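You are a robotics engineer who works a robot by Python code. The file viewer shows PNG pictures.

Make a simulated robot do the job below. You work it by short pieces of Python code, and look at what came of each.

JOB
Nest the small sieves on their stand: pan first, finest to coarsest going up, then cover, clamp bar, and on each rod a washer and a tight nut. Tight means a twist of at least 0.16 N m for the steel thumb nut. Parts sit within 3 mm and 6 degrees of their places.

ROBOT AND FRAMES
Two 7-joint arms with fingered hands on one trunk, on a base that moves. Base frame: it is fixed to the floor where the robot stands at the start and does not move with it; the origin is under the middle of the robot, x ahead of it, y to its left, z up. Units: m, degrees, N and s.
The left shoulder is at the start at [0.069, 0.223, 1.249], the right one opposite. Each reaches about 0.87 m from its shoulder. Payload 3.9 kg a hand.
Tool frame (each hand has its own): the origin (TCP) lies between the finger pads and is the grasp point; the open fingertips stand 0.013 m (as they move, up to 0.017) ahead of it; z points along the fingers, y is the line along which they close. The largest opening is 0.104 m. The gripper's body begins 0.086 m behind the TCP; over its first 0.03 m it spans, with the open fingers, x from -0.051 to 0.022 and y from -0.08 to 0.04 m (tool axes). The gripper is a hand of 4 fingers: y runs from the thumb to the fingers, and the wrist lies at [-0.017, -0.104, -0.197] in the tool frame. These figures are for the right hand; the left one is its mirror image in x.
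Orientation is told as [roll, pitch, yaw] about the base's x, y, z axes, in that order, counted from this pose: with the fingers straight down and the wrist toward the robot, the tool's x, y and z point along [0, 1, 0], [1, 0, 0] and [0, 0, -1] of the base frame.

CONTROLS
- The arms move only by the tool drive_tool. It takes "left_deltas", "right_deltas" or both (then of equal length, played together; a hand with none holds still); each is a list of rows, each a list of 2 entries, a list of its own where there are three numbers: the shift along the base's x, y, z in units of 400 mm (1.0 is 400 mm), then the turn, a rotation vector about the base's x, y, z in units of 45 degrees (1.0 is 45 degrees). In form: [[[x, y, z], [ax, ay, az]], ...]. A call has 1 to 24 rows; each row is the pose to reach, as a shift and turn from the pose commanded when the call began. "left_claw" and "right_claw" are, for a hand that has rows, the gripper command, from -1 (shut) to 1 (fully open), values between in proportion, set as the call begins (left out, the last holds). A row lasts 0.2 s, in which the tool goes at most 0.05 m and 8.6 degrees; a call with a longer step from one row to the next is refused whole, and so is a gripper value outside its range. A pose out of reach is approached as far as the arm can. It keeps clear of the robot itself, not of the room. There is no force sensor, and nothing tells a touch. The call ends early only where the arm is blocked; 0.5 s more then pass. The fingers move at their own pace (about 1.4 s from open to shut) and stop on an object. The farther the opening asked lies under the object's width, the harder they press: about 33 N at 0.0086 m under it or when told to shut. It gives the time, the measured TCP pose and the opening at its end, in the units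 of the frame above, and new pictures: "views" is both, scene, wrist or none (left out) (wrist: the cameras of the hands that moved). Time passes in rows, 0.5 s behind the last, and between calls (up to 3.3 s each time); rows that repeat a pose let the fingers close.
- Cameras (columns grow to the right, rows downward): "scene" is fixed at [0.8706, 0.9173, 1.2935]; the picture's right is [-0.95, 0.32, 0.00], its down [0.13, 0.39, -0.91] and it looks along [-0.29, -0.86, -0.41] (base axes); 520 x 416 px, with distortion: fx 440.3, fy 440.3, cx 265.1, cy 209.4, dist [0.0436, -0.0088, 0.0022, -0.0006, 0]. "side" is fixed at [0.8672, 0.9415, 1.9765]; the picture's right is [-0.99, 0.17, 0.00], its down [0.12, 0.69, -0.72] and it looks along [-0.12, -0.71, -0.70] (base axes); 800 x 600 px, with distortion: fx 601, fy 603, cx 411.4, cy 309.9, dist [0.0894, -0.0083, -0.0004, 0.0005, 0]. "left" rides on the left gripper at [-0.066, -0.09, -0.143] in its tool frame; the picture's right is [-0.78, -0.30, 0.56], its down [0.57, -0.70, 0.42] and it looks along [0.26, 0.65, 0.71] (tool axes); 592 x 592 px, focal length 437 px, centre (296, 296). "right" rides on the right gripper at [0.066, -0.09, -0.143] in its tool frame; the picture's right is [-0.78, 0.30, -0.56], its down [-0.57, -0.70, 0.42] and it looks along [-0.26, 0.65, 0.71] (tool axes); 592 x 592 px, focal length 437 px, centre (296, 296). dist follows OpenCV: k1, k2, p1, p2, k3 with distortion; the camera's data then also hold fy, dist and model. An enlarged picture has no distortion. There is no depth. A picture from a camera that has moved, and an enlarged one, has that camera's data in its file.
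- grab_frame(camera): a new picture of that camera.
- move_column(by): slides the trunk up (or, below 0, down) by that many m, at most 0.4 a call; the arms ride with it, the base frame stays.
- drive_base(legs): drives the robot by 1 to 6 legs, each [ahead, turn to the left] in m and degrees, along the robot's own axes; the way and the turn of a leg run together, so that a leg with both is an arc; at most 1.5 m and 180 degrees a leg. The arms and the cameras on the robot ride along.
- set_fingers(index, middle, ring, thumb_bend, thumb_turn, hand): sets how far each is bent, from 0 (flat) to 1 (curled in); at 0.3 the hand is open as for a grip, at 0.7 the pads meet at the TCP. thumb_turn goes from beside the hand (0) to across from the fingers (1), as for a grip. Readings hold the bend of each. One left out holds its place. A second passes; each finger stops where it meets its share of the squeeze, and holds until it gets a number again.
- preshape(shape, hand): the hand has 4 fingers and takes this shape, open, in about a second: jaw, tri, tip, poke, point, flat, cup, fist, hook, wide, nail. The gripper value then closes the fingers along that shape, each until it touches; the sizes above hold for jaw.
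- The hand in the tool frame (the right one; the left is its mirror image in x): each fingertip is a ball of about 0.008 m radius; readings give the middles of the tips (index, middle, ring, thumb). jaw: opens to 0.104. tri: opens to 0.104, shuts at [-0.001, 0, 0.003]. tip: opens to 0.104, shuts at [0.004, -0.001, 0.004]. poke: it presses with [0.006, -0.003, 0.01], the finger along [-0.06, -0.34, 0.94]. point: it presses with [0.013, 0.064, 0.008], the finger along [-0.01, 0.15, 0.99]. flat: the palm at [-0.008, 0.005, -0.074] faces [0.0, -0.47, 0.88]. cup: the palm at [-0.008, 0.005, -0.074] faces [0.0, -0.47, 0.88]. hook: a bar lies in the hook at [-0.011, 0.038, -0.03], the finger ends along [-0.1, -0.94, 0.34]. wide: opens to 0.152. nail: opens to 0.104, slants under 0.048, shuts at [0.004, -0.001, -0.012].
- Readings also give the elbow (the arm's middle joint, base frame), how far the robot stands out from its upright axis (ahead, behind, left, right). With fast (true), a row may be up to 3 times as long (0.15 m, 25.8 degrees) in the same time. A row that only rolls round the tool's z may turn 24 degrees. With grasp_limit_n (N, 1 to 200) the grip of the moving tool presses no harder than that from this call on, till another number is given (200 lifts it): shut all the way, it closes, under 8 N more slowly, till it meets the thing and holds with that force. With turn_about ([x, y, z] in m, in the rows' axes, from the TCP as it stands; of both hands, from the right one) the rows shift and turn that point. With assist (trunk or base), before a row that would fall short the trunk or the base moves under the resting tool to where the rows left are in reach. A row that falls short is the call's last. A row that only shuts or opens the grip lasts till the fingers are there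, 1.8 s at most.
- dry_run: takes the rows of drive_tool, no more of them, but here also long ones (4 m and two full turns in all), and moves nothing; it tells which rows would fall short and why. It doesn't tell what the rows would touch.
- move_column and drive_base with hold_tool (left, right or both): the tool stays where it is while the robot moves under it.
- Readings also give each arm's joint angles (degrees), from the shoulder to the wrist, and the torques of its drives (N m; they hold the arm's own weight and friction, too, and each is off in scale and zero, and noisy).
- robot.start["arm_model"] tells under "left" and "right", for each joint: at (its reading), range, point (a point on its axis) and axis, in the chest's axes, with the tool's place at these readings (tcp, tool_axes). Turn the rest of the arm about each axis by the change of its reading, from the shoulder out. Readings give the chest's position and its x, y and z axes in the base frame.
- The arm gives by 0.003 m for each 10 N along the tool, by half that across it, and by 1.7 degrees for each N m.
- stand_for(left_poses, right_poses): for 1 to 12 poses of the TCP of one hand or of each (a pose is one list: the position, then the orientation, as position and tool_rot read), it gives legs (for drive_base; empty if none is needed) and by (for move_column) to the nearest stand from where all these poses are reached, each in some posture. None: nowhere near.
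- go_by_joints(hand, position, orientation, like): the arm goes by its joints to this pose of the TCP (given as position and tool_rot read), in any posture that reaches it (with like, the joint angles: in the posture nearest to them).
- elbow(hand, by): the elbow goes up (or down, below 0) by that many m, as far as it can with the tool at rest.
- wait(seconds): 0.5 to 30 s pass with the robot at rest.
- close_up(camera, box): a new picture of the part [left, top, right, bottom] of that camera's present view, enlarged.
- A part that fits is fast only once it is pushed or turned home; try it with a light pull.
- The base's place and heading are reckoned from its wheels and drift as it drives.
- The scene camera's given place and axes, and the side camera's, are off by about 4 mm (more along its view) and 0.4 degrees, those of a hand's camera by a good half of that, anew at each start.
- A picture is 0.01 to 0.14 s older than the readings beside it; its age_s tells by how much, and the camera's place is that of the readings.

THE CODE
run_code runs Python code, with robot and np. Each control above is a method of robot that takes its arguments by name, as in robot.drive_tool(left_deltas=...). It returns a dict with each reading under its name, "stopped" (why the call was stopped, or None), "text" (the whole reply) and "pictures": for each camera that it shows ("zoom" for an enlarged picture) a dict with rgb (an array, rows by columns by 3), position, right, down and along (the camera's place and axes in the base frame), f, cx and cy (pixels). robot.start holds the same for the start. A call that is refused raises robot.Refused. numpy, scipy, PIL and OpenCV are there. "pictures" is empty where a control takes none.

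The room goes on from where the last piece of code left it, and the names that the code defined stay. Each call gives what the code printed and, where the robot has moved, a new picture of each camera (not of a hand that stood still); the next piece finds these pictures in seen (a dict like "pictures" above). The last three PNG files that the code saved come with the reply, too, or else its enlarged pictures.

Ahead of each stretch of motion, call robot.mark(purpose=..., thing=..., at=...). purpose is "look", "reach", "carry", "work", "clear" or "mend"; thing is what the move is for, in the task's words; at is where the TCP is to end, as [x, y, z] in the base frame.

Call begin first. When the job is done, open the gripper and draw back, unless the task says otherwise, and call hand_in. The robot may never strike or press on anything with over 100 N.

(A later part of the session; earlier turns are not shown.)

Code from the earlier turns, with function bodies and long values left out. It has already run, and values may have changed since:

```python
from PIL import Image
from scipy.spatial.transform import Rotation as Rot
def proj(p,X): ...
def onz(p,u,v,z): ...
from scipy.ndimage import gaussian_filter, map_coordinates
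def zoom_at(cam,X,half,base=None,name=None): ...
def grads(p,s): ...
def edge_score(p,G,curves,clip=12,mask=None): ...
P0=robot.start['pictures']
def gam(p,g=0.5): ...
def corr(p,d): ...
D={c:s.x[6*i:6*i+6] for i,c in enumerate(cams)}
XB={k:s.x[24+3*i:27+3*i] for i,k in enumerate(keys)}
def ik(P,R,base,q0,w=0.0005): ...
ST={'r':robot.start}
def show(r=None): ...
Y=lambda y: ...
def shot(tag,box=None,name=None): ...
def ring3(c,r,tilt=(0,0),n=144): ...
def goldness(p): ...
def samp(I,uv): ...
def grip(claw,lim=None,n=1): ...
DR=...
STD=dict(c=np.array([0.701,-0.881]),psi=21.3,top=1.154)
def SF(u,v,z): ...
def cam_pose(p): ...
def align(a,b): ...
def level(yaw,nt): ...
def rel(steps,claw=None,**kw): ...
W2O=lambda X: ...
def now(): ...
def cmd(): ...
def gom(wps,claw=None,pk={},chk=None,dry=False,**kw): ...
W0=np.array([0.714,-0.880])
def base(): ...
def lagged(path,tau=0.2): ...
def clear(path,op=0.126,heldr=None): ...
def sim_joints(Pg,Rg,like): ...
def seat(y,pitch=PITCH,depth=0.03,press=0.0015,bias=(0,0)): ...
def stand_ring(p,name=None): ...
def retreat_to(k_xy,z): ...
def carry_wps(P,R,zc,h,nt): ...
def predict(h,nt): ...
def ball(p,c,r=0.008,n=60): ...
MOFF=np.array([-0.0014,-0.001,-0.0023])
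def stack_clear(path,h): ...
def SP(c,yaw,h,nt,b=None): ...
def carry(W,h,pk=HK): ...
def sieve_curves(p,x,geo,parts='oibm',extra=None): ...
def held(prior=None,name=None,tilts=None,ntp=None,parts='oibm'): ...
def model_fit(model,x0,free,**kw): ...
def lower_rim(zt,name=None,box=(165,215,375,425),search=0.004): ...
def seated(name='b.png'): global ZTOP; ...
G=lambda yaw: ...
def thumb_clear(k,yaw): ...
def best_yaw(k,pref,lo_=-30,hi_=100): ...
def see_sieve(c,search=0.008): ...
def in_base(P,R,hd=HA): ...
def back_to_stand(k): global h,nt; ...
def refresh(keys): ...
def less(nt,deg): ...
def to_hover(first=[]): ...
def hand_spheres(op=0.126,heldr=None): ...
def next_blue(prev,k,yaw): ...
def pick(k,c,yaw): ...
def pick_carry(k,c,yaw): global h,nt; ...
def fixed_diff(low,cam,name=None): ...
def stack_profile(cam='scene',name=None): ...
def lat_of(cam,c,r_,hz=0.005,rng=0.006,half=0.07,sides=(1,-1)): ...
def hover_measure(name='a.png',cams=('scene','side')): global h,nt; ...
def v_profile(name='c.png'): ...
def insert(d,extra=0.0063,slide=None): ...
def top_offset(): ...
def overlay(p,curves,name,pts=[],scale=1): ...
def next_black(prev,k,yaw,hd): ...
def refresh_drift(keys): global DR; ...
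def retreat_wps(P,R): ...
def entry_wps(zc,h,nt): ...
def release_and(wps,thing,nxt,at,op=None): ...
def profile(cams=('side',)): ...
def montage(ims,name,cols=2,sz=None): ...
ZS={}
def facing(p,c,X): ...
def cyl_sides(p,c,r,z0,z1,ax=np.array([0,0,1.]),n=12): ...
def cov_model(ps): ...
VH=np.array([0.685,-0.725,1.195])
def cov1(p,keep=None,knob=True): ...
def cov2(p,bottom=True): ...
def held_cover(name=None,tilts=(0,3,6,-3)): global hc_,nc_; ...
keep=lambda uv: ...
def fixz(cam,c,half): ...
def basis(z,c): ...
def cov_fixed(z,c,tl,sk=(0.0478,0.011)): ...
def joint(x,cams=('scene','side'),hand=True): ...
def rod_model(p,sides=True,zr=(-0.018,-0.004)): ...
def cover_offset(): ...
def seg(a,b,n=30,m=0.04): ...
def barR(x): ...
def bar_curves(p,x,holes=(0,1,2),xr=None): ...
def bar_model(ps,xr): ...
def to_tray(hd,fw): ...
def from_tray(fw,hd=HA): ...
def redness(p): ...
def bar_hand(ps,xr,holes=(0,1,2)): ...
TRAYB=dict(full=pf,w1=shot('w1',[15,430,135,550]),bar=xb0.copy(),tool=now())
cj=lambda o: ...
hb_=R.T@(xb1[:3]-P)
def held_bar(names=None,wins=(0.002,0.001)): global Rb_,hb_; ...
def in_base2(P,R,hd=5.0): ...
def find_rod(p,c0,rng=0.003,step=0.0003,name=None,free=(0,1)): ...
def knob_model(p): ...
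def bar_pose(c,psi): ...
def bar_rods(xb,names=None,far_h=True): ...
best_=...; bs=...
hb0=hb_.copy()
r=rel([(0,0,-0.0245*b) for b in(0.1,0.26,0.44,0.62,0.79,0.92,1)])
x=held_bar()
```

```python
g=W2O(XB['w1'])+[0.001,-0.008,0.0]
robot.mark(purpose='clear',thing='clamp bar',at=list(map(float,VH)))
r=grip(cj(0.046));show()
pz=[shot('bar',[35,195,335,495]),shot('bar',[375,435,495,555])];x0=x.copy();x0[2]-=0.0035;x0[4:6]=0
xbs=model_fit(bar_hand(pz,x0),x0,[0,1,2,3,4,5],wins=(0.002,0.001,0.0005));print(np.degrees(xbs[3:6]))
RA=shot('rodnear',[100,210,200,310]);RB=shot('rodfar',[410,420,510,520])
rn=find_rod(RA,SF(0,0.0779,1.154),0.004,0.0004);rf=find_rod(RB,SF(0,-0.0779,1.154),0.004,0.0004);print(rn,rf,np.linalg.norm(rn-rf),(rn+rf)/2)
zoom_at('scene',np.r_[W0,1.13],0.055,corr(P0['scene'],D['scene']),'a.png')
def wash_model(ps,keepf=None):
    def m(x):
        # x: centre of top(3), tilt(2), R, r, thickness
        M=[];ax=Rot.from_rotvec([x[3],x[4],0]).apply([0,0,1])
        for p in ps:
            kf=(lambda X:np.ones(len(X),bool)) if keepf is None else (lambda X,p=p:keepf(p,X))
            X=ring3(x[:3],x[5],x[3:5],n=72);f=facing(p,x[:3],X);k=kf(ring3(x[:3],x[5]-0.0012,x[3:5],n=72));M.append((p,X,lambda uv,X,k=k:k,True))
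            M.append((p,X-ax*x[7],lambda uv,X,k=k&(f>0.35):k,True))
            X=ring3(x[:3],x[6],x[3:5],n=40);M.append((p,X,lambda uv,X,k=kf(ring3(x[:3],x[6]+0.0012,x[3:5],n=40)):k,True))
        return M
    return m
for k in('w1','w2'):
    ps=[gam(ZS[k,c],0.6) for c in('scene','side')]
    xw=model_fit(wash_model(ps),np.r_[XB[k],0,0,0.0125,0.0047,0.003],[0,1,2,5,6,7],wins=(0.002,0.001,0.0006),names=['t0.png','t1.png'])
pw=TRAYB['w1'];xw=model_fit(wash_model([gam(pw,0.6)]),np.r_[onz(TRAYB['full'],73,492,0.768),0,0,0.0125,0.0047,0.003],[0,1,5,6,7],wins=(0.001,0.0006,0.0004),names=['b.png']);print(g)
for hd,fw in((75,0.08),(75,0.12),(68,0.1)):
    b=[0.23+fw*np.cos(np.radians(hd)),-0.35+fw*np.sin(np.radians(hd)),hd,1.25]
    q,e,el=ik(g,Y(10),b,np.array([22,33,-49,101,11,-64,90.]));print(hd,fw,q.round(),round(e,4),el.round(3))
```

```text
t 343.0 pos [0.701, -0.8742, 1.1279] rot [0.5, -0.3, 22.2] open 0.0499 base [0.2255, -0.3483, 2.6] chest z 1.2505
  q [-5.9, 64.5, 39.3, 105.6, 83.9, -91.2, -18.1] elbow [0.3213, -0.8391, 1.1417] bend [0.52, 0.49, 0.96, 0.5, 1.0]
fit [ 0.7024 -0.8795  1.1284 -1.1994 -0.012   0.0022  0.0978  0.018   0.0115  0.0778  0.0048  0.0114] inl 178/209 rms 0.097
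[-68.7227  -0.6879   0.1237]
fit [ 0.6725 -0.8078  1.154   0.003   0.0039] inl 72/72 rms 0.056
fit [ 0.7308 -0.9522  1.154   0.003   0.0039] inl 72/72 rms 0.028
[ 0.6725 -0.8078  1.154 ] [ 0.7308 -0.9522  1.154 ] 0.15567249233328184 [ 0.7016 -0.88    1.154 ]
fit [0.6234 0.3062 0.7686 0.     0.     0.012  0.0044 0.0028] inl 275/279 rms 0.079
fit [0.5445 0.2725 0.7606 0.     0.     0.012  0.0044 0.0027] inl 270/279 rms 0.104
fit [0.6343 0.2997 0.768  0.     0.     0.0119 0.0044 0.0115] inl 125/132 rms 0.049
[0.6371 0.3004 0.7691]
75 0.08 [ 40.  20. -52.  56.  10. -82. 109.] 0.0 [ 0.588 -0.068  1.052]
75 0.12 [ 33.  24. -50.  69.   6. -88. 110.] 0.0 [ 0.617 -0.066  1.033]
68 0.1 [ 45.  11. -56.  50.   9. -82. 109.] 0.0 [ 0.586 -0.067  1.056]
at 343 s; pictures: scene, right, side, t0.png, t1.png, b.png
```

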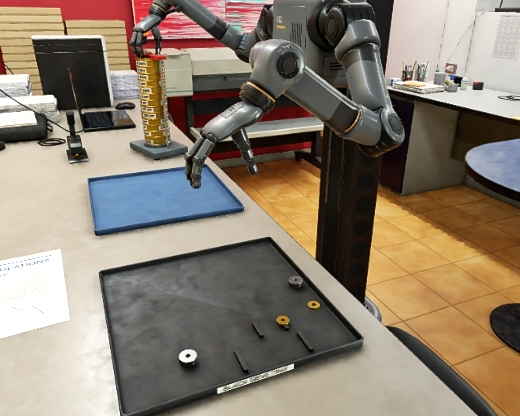

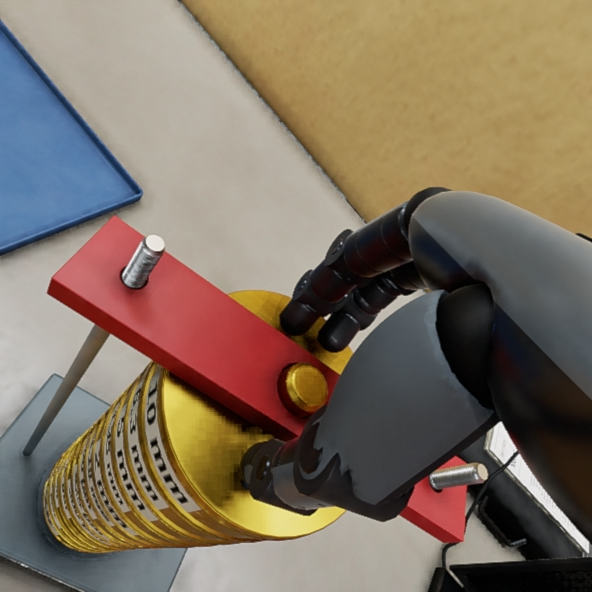

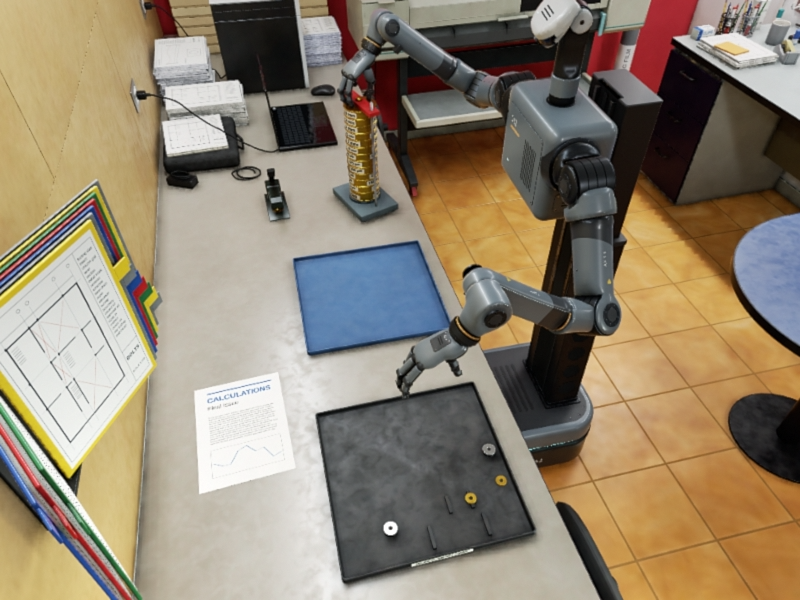

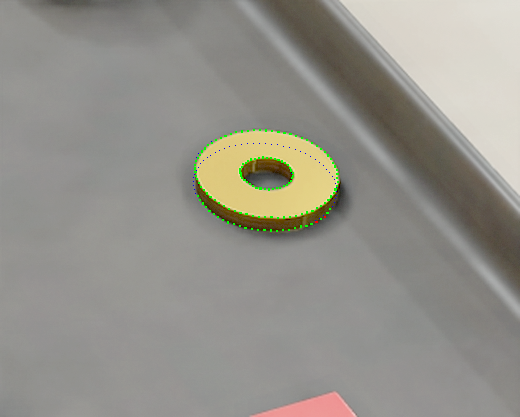

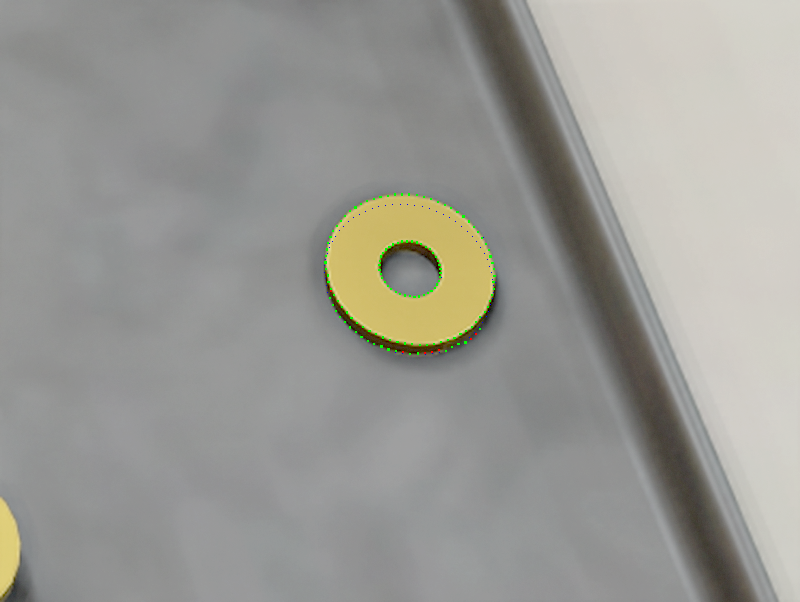

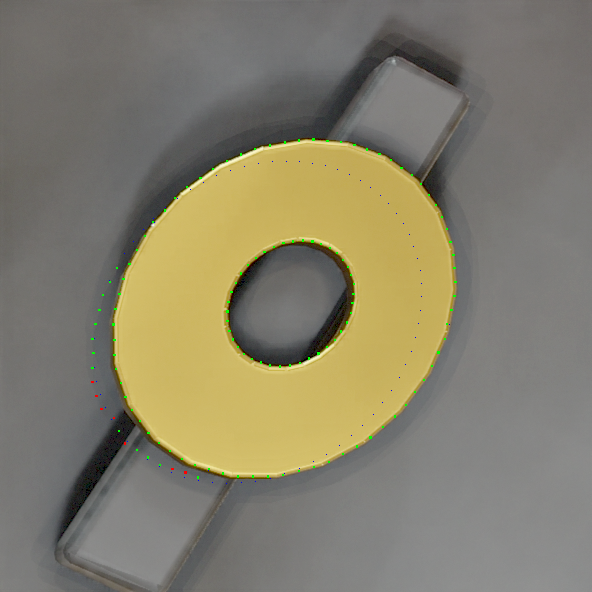

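```python
STD['c']=((rn+rf)/2)[:2];dv=rn-rf;STD['psi']=np.degrees(np.arctan2(-dv[0],dv[1]));U=SF(1,0,0)-SF(0,0,0);V=SF(0,1,0)-SF(0,0,0);print(STD)
XB['w1']=np.array([0.6234,0.3062,0.7683]);XB['w2']=np.array([0.5445,0.2725,0.7603]);WD=np.array([0.012,0.0044,0.0029])
P,R=cmd();g=W2O(XB['w1'])+[-0.002,-0.009,0.0]
robot.mark(purpose='reach',thing='first washer',at=list(map(float,g)))
W=[(P+[0,0,0.062],R,0.025),(SF(-0.01,0.06,1.197),Y(20),0.04),(VH,Y(8))]
gom(W,pk=dict(startv=0.25,v=0.046),chk=(0.05,None,0.012));show()
assert not ST['r'].get('stopped')
zoom_at('scene',np.r_[W0,1.13],0.055,corr(P0['scene'],D['scene']),'b.png');BARSET={cam:fixz(cam,np.r_[STD['c'],1.135],0.055 if cam=='scene' else 0.07) for cam in('scene','side')}
to_tray(75,0.12);show()
assert not ST['r'].get('stopped')
gom([(g+[0.01,-0.03,0.11],Y(14),0.05),(g+[0,0,0.045],Y(8))],claw=cj(0.038),pk=dict(v=0.048));show();print(ST['r']['right_fingertips'])
p=shot('w1',[170,330,320,480],'a.png')
```

```text
{'c': array([ 0.7016, -0.88  ]), 'psi': np.float64(22.021782505859438), 'top': 1.154}
rod clearance 0.0336 lagged 0.0289 min wrist dist 0.36
t 345.1 pos [0.6857, -0.723, 1.1961] rot [-0.1, -0.5, 7.8] open 0.0454 base [0.2255, -0.3483, 2.6] chest z 1.2503
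  q [-6.2, 70.6, 38.3, 133.6, 79.3, -92.8, 24.6] elbow [0.3235, -0.8499, 1.1743] bend [0.52, 0.52, 0.95, 0.53, 1.0]
t 350.1 pos [0.7419, 0.0963, 1.1949] rot [-0.1, -0.5, 81.7] open 0.0454 base [0.2568, -0.2389, 75.9] chest z 1.2499
  q [-6.2, 70.5, 38.5, 133.5, 79.4, -92.9, 24.4] elbow [0.7623, -0.2866, 1.1701] bend [0.52, 0.52, 0.95, 0.53, 1.0]
t 354.1 pos [0.6346, 0.2992, 0.8136] rot [-0.3, -0.1, 7.8] open 0.0363 base [0.2567, -0.239, 75.9] chest z 1.251
  q [35.8, 31.5, -53.4, 78.9, 14.5, -95.2, 114.6] elbow [0.6414, -0.059, 1.058] bend [0.56, 0.56, 0.95, 0.56, 1.0]
[[0.0097, 0.0274, 0.0044], [-0.0111, 0.0258, 0.0039], [-0.0293, -0.007, -0.0534], [-0.0006, -0.028, 0.0033]]
at 354 s; pictures: scene, right, left, side, b.png, a.png
```

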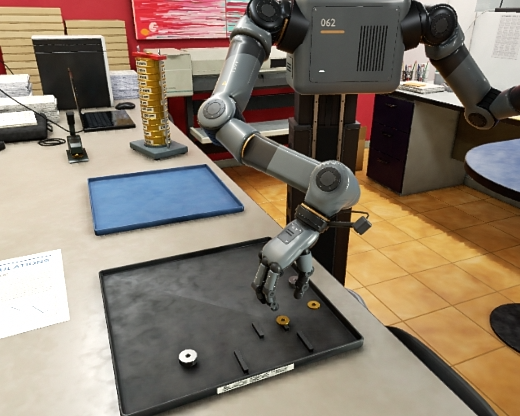

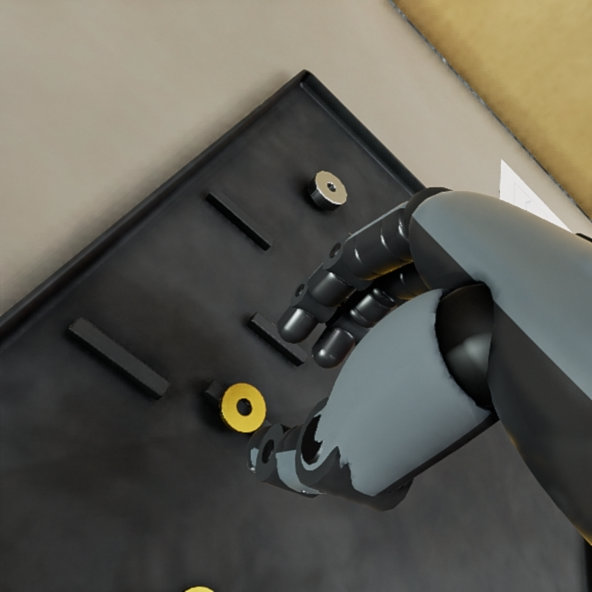

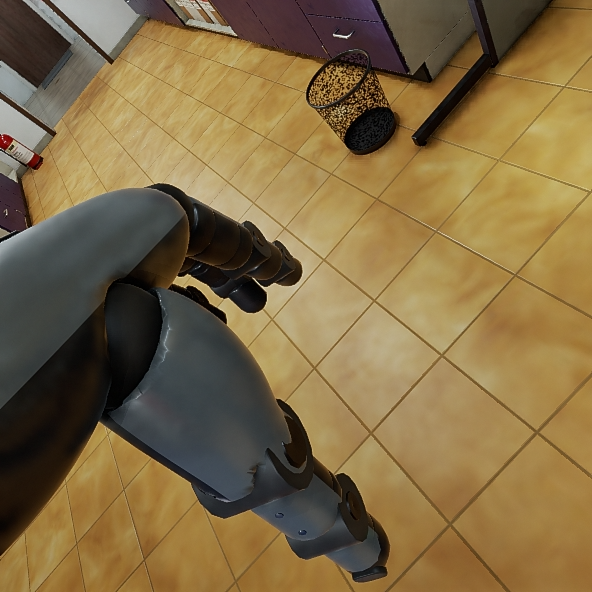

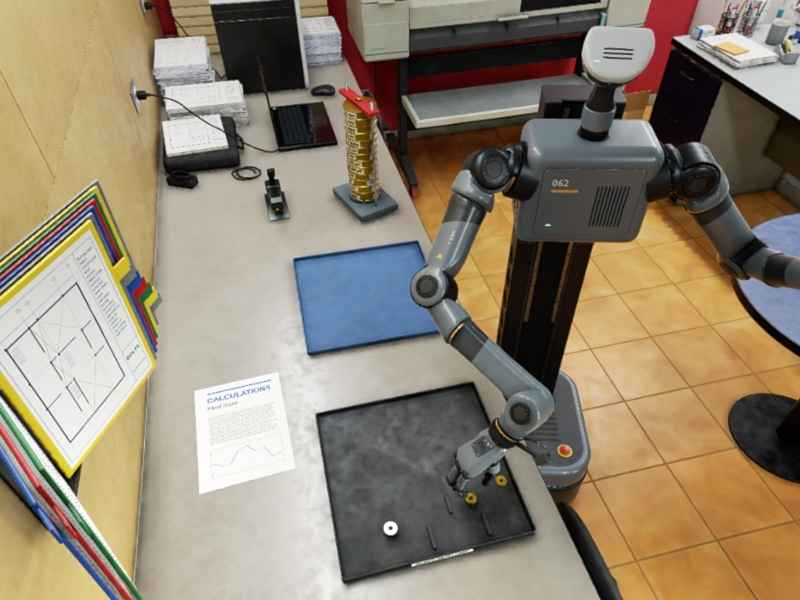

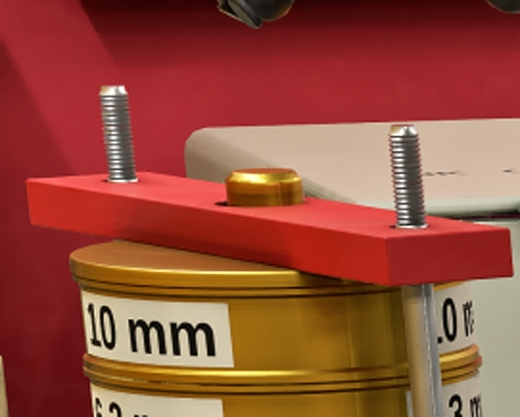

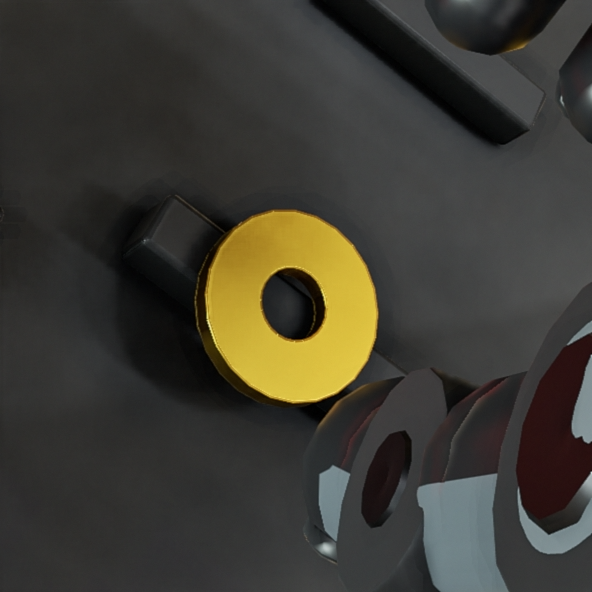

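```python
def goldkeep(p,X): return samp(gaussian_filter(goldness(p).astype(float),0.8),proj(p,X))>0.5
def see_washer(p,c,rng=0.012,free=(0,1),name=None):
    Gd=grads(p,2.0);g_=np.arange(-rng,rng+1e-6,0.0006);cur=[ring3(c,WD[0],n=48),ring3(c,WD[1],n=24)]
    s,a,b=max((edge_score(p,Gd,[X+[a,b,0] for X in cur]),a,b) for a in g_ for b in g_)
    x=model_fit(wash_model([p],goldkeep),np.r_[c+[a,b,0],0,0,WD],[0,1],wins=(0.001,0.0005),quiet=True)
    return model_fit(wash_model([p],goldkeep),x,list(free),wins=(0.0004,0.0003),names=[name] if name else None)
xw=see_washer(p,np.r_[g[:2],0.7678],0.006);xw3=see_washer(p,xw[:3],0.0006,(0,1,2));print(now()[0],cmd()[0])
c=0.5*(xw[:3]+xw3[:3]);HW=np.array([-0.0022,-0.0012,0.0012])
off=0.5*(cmd()[0]-now()[0]);gp=c-Y(8)@HW+off;print(gp,off)
gom([(gp+[0,0,0.024],Y(8),0.008),(gp,Y(8))],pk=dict(v=0.016));show();print(ST['r']['right_fingertips'])
p=shot('w1',[225,300,375,450]);xw=see_washer(p,c,0.003,(0,1,2),'a.png');P,R=cam_pose(p);print(R.T@(xw[:3]-P))
zoom_at('scene',XB['w1'],0.035,corr(P0['scene'],D['scene']),'b.png');zoom_at('side',XB['w1'],0.04,corr(P0['side'],D['side']),'c.png');
```

```text
fit [0.6392 0.2964 0.7678 0.     0.     0.012  0.0044 0.0029] inl 138/138 rms 0.050
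fit [0.6395 0.2963 0.7672 0.     0.     0.012  0.0044 0.0029] inl 138/138 rms 0.042
[0.6361 0.2977 0.8137] [0.6337 0.2988 0.8133]
[0.639  0.2993 0.7685] [-0.0012  0.0006 -0.0002]
t 355.6 pos [0.6405, 0.2988, 0.7694] rot [0.4, 0.1, 8.2] open 0.0363 base [0.2567, -0.239, 75.9] chest z 1.251
  q [35.1, 28.8, -55.5, 70.8, 12.8, -87.7, 115.7] elbow [0.6353, -0.0581, 1.0506] bend [0.56, 0.56, 0.95, 0.56, 1.0]
[[0.0097, 0.0274, 0.0044], [-0.0111, 0.0258, 0.0039], [-0.0293, -0.007, -0.0534], [-0.0006, -0.028, 0.0033]]
fit [0.639  0.2968 0.7663 0.     0.     0.012  0.0044 0.0029] inl 129/129 rms 0.051
[-0.0027 -0.0027  0.0016]
at 356 s; pictures: scene, right, side, a.png, b.png, c.png
```

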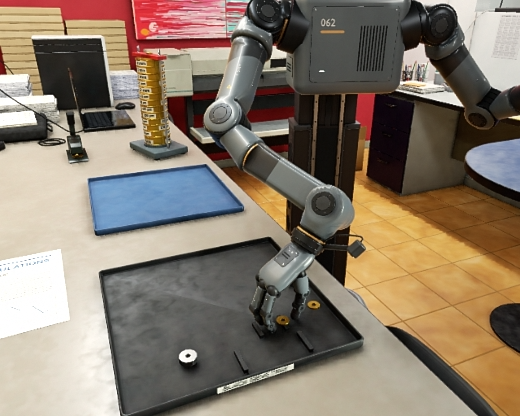

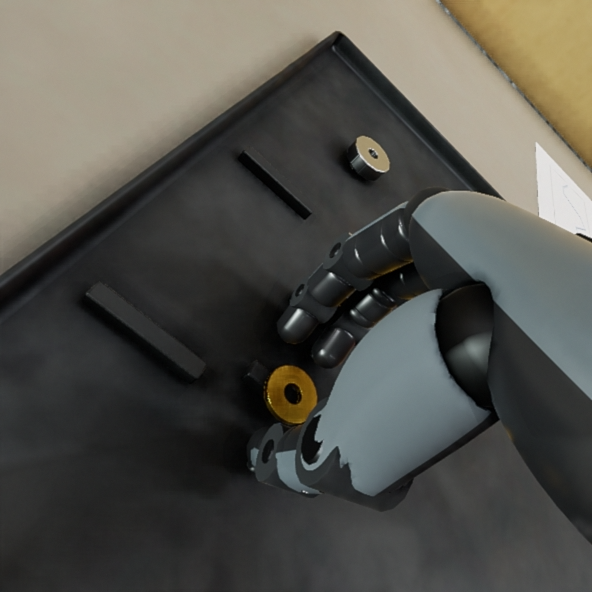

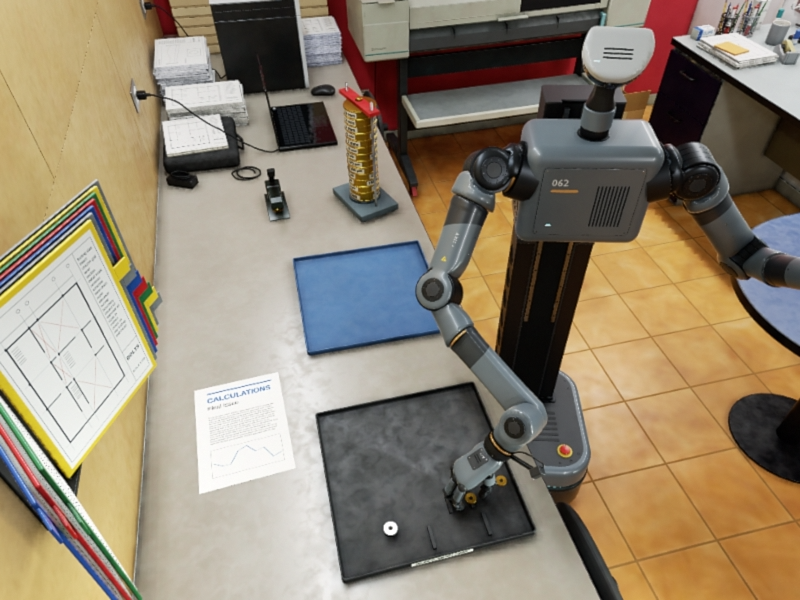

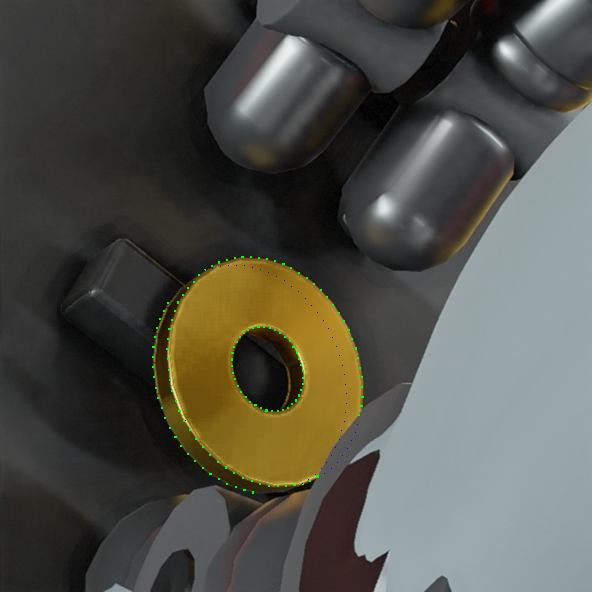

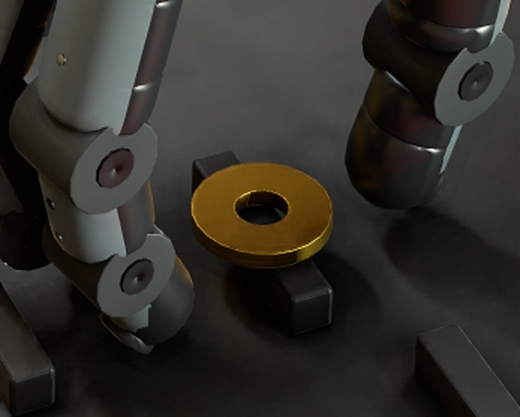

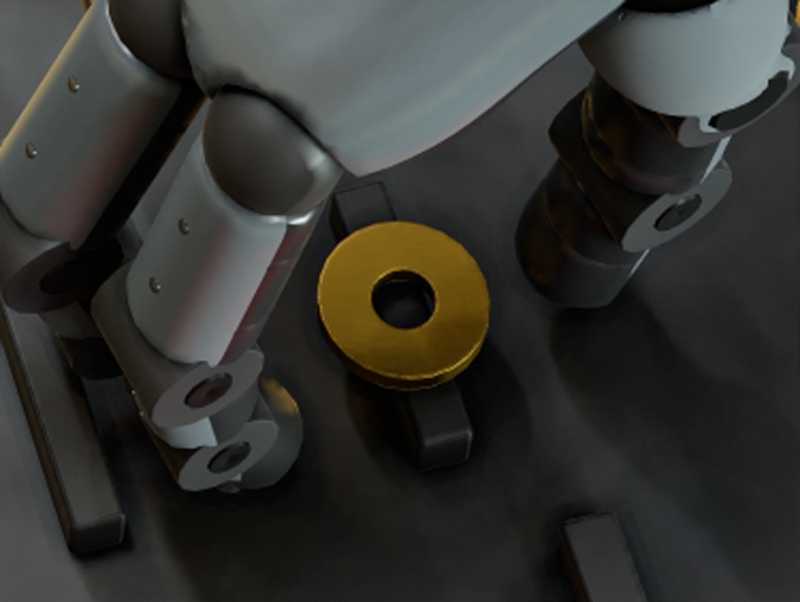

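```python
P,R=cam_pose(p);Rw=DR[0].T@R;hw=R.T@(xw[:3]-P)-MOFF;wc=np.array([0.6234,0.3062,0.7686]);T=np.array(ST['r']['right_fingertips']);tips=wc+(T-hw)@Rw.T;print(hw,tips)
def circ(z,c,r_):
    e1,e2,v=basis(z,c);t=np.linspace(0,2*np.pi,60);return c+r_*(np.outer(np.cos(t),e1)+np.outer(np.sin(t),e2))
for cam,nm in(('scene','a.png'),('side','b.png')):
    z=gam(corr(zoom_at(cam,XB['w1'],0.035,corr(P0[cam],D[cam])),D[cam]),0.55)
    overlay(z,[circ(z,tips[i],0.008) for i in(0,1,3)]+[ring3(wc,0.012)],nm)
```

```text
[-0.0013 -0.0017  0.0039] [[0.6502 0.3219 0.768 ]
 [0.6522 0.3011 0.7684]
 [0.6231 0.2774 0.8257]
 [0.5974 0.3024 0.7692]]
at 356 s; pictures: a.png, b.png
```

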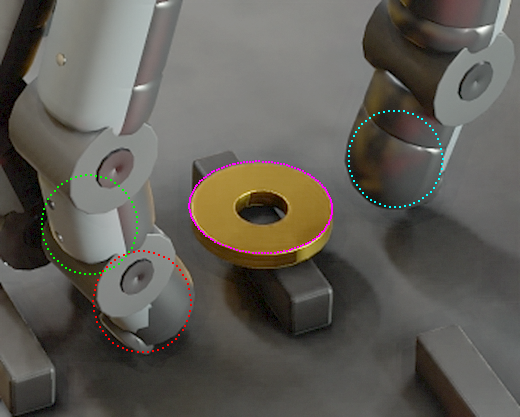

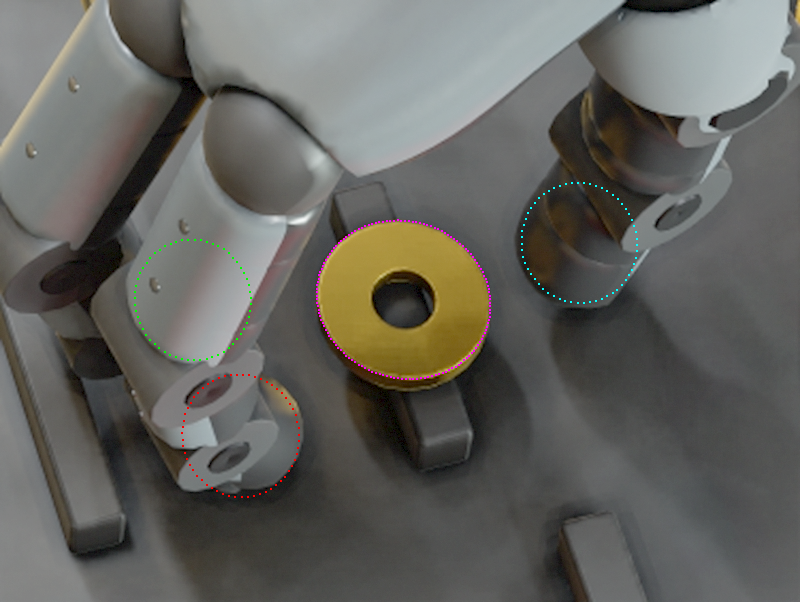

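```python
dv=Y(8)@np.array([-0.0003,-0.002,0.0014])
r=rel([tuple(dv*0.6),tuple(dv)])
r=grip(-1,7,n=3);show();print(r['right_fingertips'])
hw_=np.array([-0.0027,-0.0007,0.0003]);nw_=np.array([0,0,-1.])
def held_washer(name=None,rng=0.003,box=(235,310,365,440)):
    global hw_,nw_
    p=shot('hw',list(box));P,R=cam_pose(p);c=P+R@hw_;out=[];Gd=grads(p,2.0);g_=np.arange(-rng,rng+1e-6,0.0005);e1,e2,v=basis(p,c)
    for a,b in((0,0),(8,0),(-8,0),(0,8),(0,-8)):
        n=R@Rot.from_rotvec(np.radians([a,b,0])).apply(nw_);tl=Rot.from_matrix(align([0,0,1],n)).as_rotvec()[:2];cur=[ring3(c,WD[0],tl,n=48),ring3(c,WD[1],tl,n=24)]
        s,a,b=max((edge_score(p,Gd,[X+e1*a+e2*b for X in cur]),a,b) for a in g_ for b in g_)
        x=model_fit(wash_model([p],goldkeep),np.r_[c+e1*a+e2*b,tl,WD],[0,1,2,3,4],wins=(0.0008,0.0005,0.0003),quiet=True);out.append((model_fit.inl,x))
    x=model_fit(wash_model([p],goldkeep),max(out,key=lambda t:t[0])[1],[0,1,2,3,4],wins=(0.0003,),names=[name] if name else None)
    n=Rot.from_rotvec([x[3],x[4],0]).apply([0,0,1]);hw_=R.T@(x[:3]-P);nw_=R.T@n;held_washer.p=p;held_washer.x=x
    print('washer in tool',hw_,nw_,'tilt',np.degrees(x[3:5]).round(1),[o[0] for o in out]);return x
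x=held_washer('a.png');zoom_at('scene',XB['w1'],0.035,corr(P0['scene'],D['scene']),'b.png');
```

```text
t 358.1 pos [0.6382, 0.2981, 0.7677] rot [0.4, 0.1, 8.2] open 0.0143 base [0.2567, -0.239, 75.9] chest z 1.251
  q [34.9, 28.6, -55.5, 70.9, 12.6, -87.9, 116.0] elbow [0.6315, -0.0586, 1.0454] bend [0.62, 0.65, 0.98, 0.65, 1.0]
[[0.008, 0.017, 0.0037], [-0.0112, 0.0135, 0.0041], [-0.03, -0.0072, -0.0576], [-0.0002, -0.0159, 0.0029]]
fit [0.6389 0.2977 0.7674 0.0022 0.01   0.012  0.0044 0.0029] inl 82/82 rms 0.062
washer in tool [-0.0006  0.001  -0.0003] [ 0.0039  0.0081 -1.    ] tilt [0.1 0.6] [82, 81, 82, 82, 82]
at 358 s; pictures: scene, right, side, a.png, b.png
```

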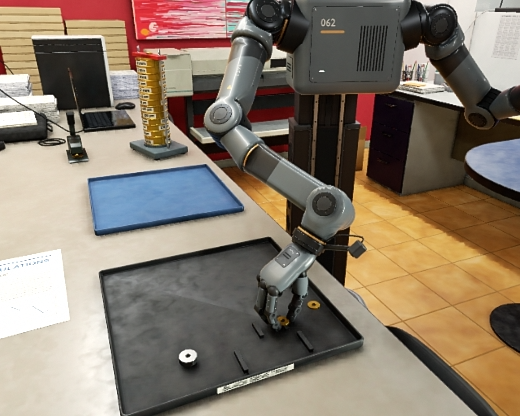

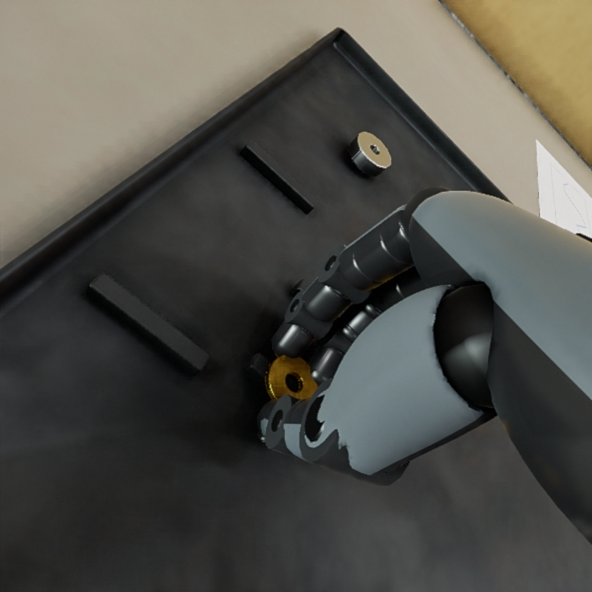

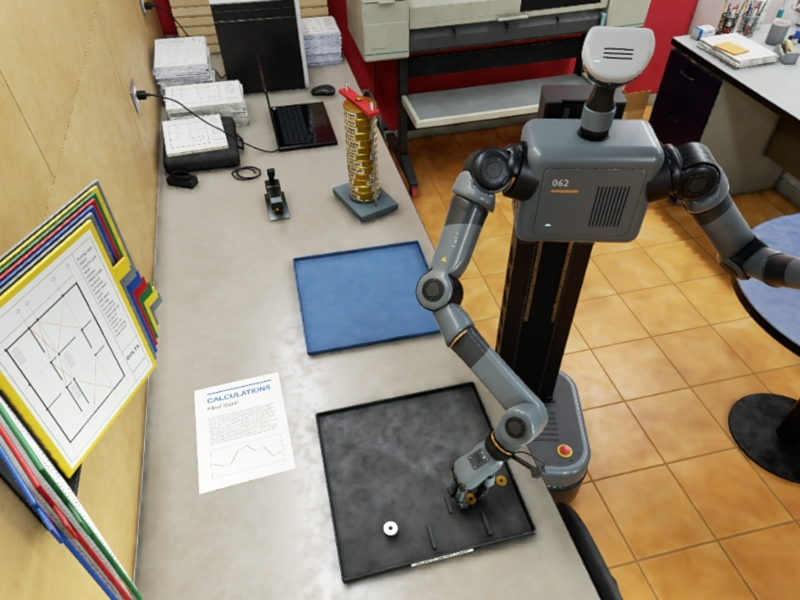

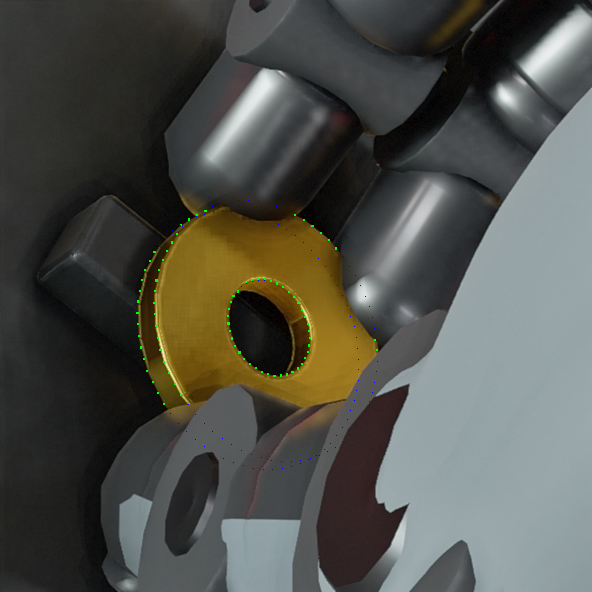

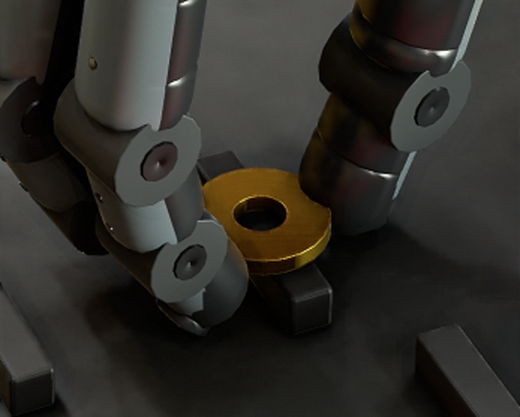

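```python
robot.mark(purpose='carry',thing='first washer',at=list(map(float,SF(0,-0.078,1.142))))
P,R=cmd()
gom([(P+[0,0,0.06],R,0.03),in_base2(VH,Y(14))],pk=dict(startv=0.12,acc=0.22,v=0.044));show();print(ST['r']['right_fingertips'])
assert not ST['r'].get('stopped') and ST['r']['right_opening']>0.008
x=held_washer('a.png')
assert model_fit.inl>50
from_tray(0.12,8.0);show();print(ST['r']['right_fingertips'])
x=held_washer('b.png')
```

```text
t 361.9 pos [0.7581, 0.0695, 1.1946] rot [-0.4, -0.1, 84.5] open 0.0153 base [0.2567, -0.239, 75.9] chest z 1.2514
  q [-16.9, 71.0, 48.8, 133.0, 85.4, -90.1, 17.6] elbow [0.7549, -0.3174, 1.1817] bend [0.63, 0.65, 1.0, 0.64, 1.0]
[[0.008, 0.017, 0.0037], [-0.0112, 0.0135, 0.0041], [-0.0302, -0.0041, -0.0657], [-0.0014, -0.016, 0.0031]]
fit [ 0.7606  0.0701  1.1942 -0.0179 -0.0043  0.012   0.0044  0.0029] inl 59/60 rms 0.095
washer in tool [-0.0008  0.0013 -0.0004] [-0.0003  0.0179 -0.9998] tilt [-1.  -0.2] [57, 57, 57, 55, 59]
t 366.3 pos [0.6927, -0.7114, 1.1954] rot [-0.4, 0.1, 15.7] open 0.0153 base [0.2258, -0.3498, 7.0] chest z 1.2511
  q [-16.7, 71.1, 48.6, 132.8, 85.6, -90.1, 17.4] elbow [0.3289, -0.8471, 1.1813] bend [0.63, 0.65, 1.0, 0.64, 1.0]
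[[0.008, 0.017, 0.0037], [-0.0112, 0.0135, 0.0041], [-0.0305, -0.0052, -0.0628], [-0.0001, -0.018, 0.0035]]
fit [ 0.6939 -0.7134  1.1937 -0.0119  0.019   0.012   0.0044  0.0029] inl 88/88 rms 0.066
washer in tool [-0.0017  0.0014  0.0008] [ 0.0014  0.019  -0.9998] tilt [-0.7  1.1] [90, 89, 90, 89, 90]
at 366 s; pictures: scene, right, left, side, a.png, b.png
```

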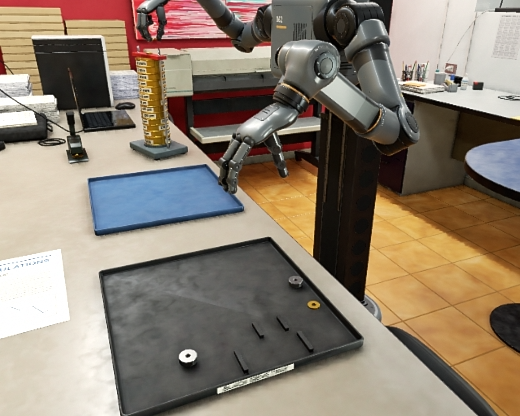

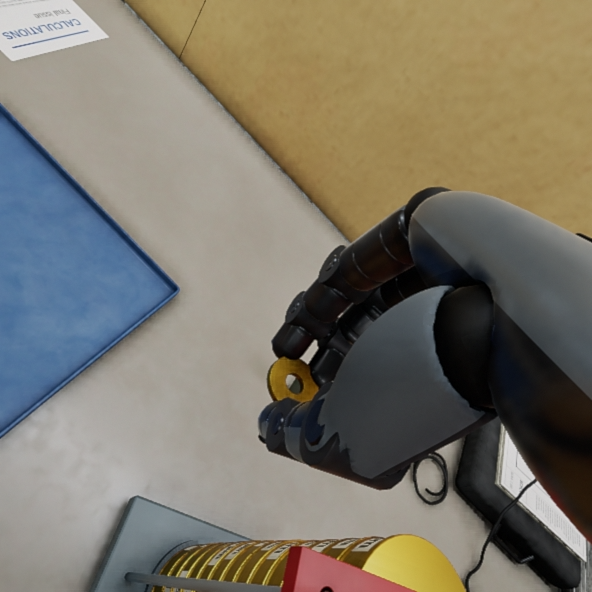

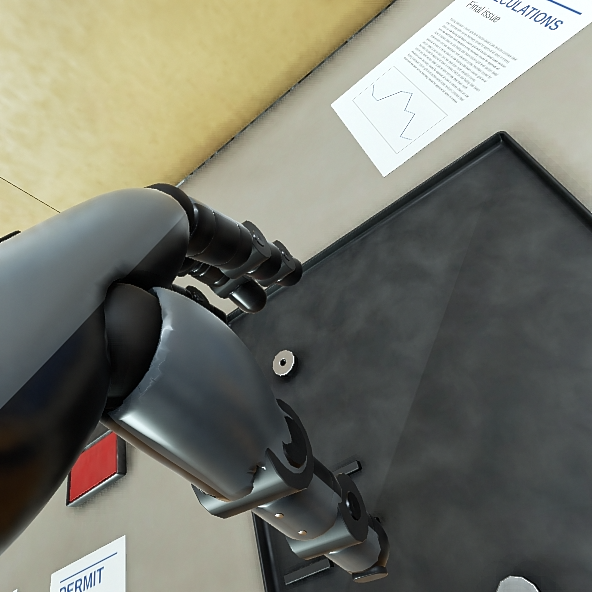

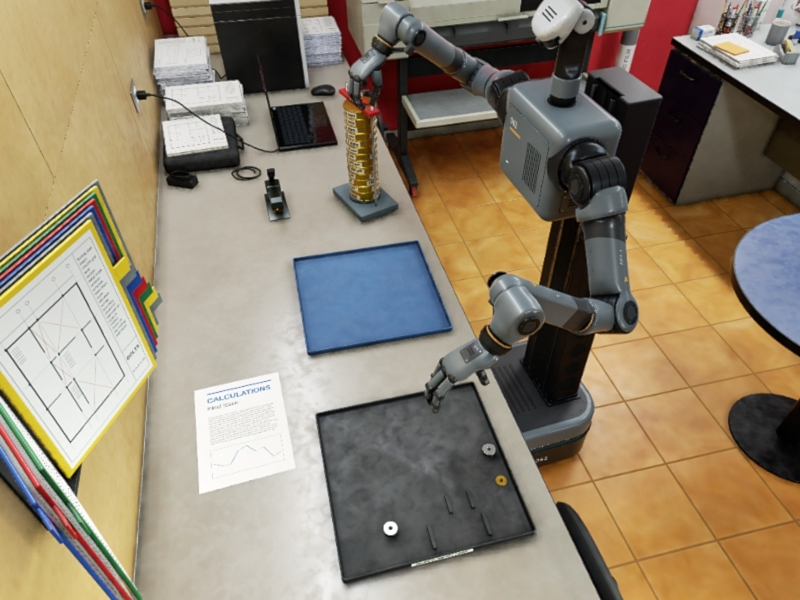

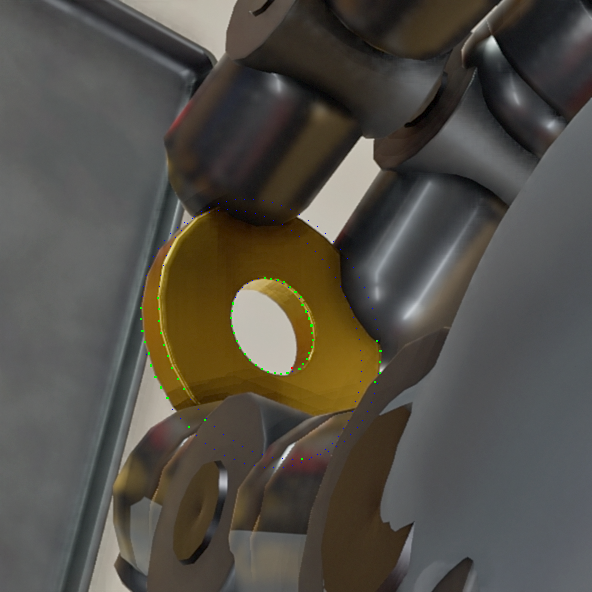

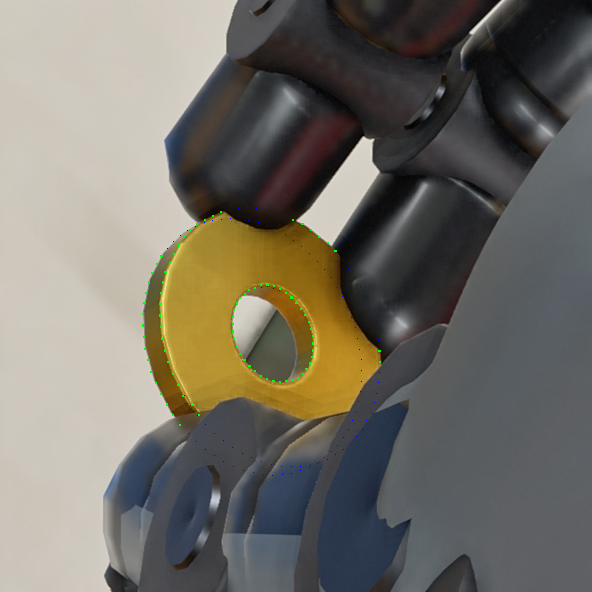

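```python
Rh=level(STD['psi'],nw_);tgt=SF(0,-0.0779,1.154+0.003+0.013);Ph=tgt-Rh@hw_
gom([(np.r_[Ph[:2]+V[:2]*0.035,1.190],Rh,0.025),(Ph,Rh)],pk=dict(v=0.04,startv=0.3,slow=(0.007,0.3),endv=0.3));show();print(ST['r']['right_fingertips'])
x=held_washer('c.png')
zoom_at('scene',np.r_[W0-V[:2]*0.078,1.155],0.04,corr(P0['scene'],D['scene']),'a.png');zoom_at('side',np.r_[W0-V[:2]*0.078,1.155],0.04,corr(P0['side'],D['side']),'b.png');
```

```text
t 368.9 pos [0.7279, -0.9514, 1.1704] rot [0.0, -1.2, 22.1] open 0.0135 base [0.2258, -0.3498, 7.1] chest z 1.2508
  q [-7.6, 77.2, 43.9, 82.7, 91.4, -90.8, -29.8] elbow [0.3599, -0.8484, 1.2044] bend [0.63, 0.65, 1.0, 0.65, 1.0]
[[0.008, 0.017, 0.0037], [-0.0112, 0.0135, 0.0041], [-0.0305, -0.0052, -0.0628], [0.0005, -0.0158, 0.0032]]
fit [ 0.7313 -0.9522  1.1708  0.0022 -0.002   0.012   0.0044  0.0029] inl 85/86 rms 0.071
washer in tool [-0.0013  0.0013  0.0007] [-0.0026  0.017  -0.9999] tilt [ 0.1 -0.1] [87, 83, 86, 86, 85]
at 369 s; pictures: scene, right, side, c.png, a.png, b.png
```

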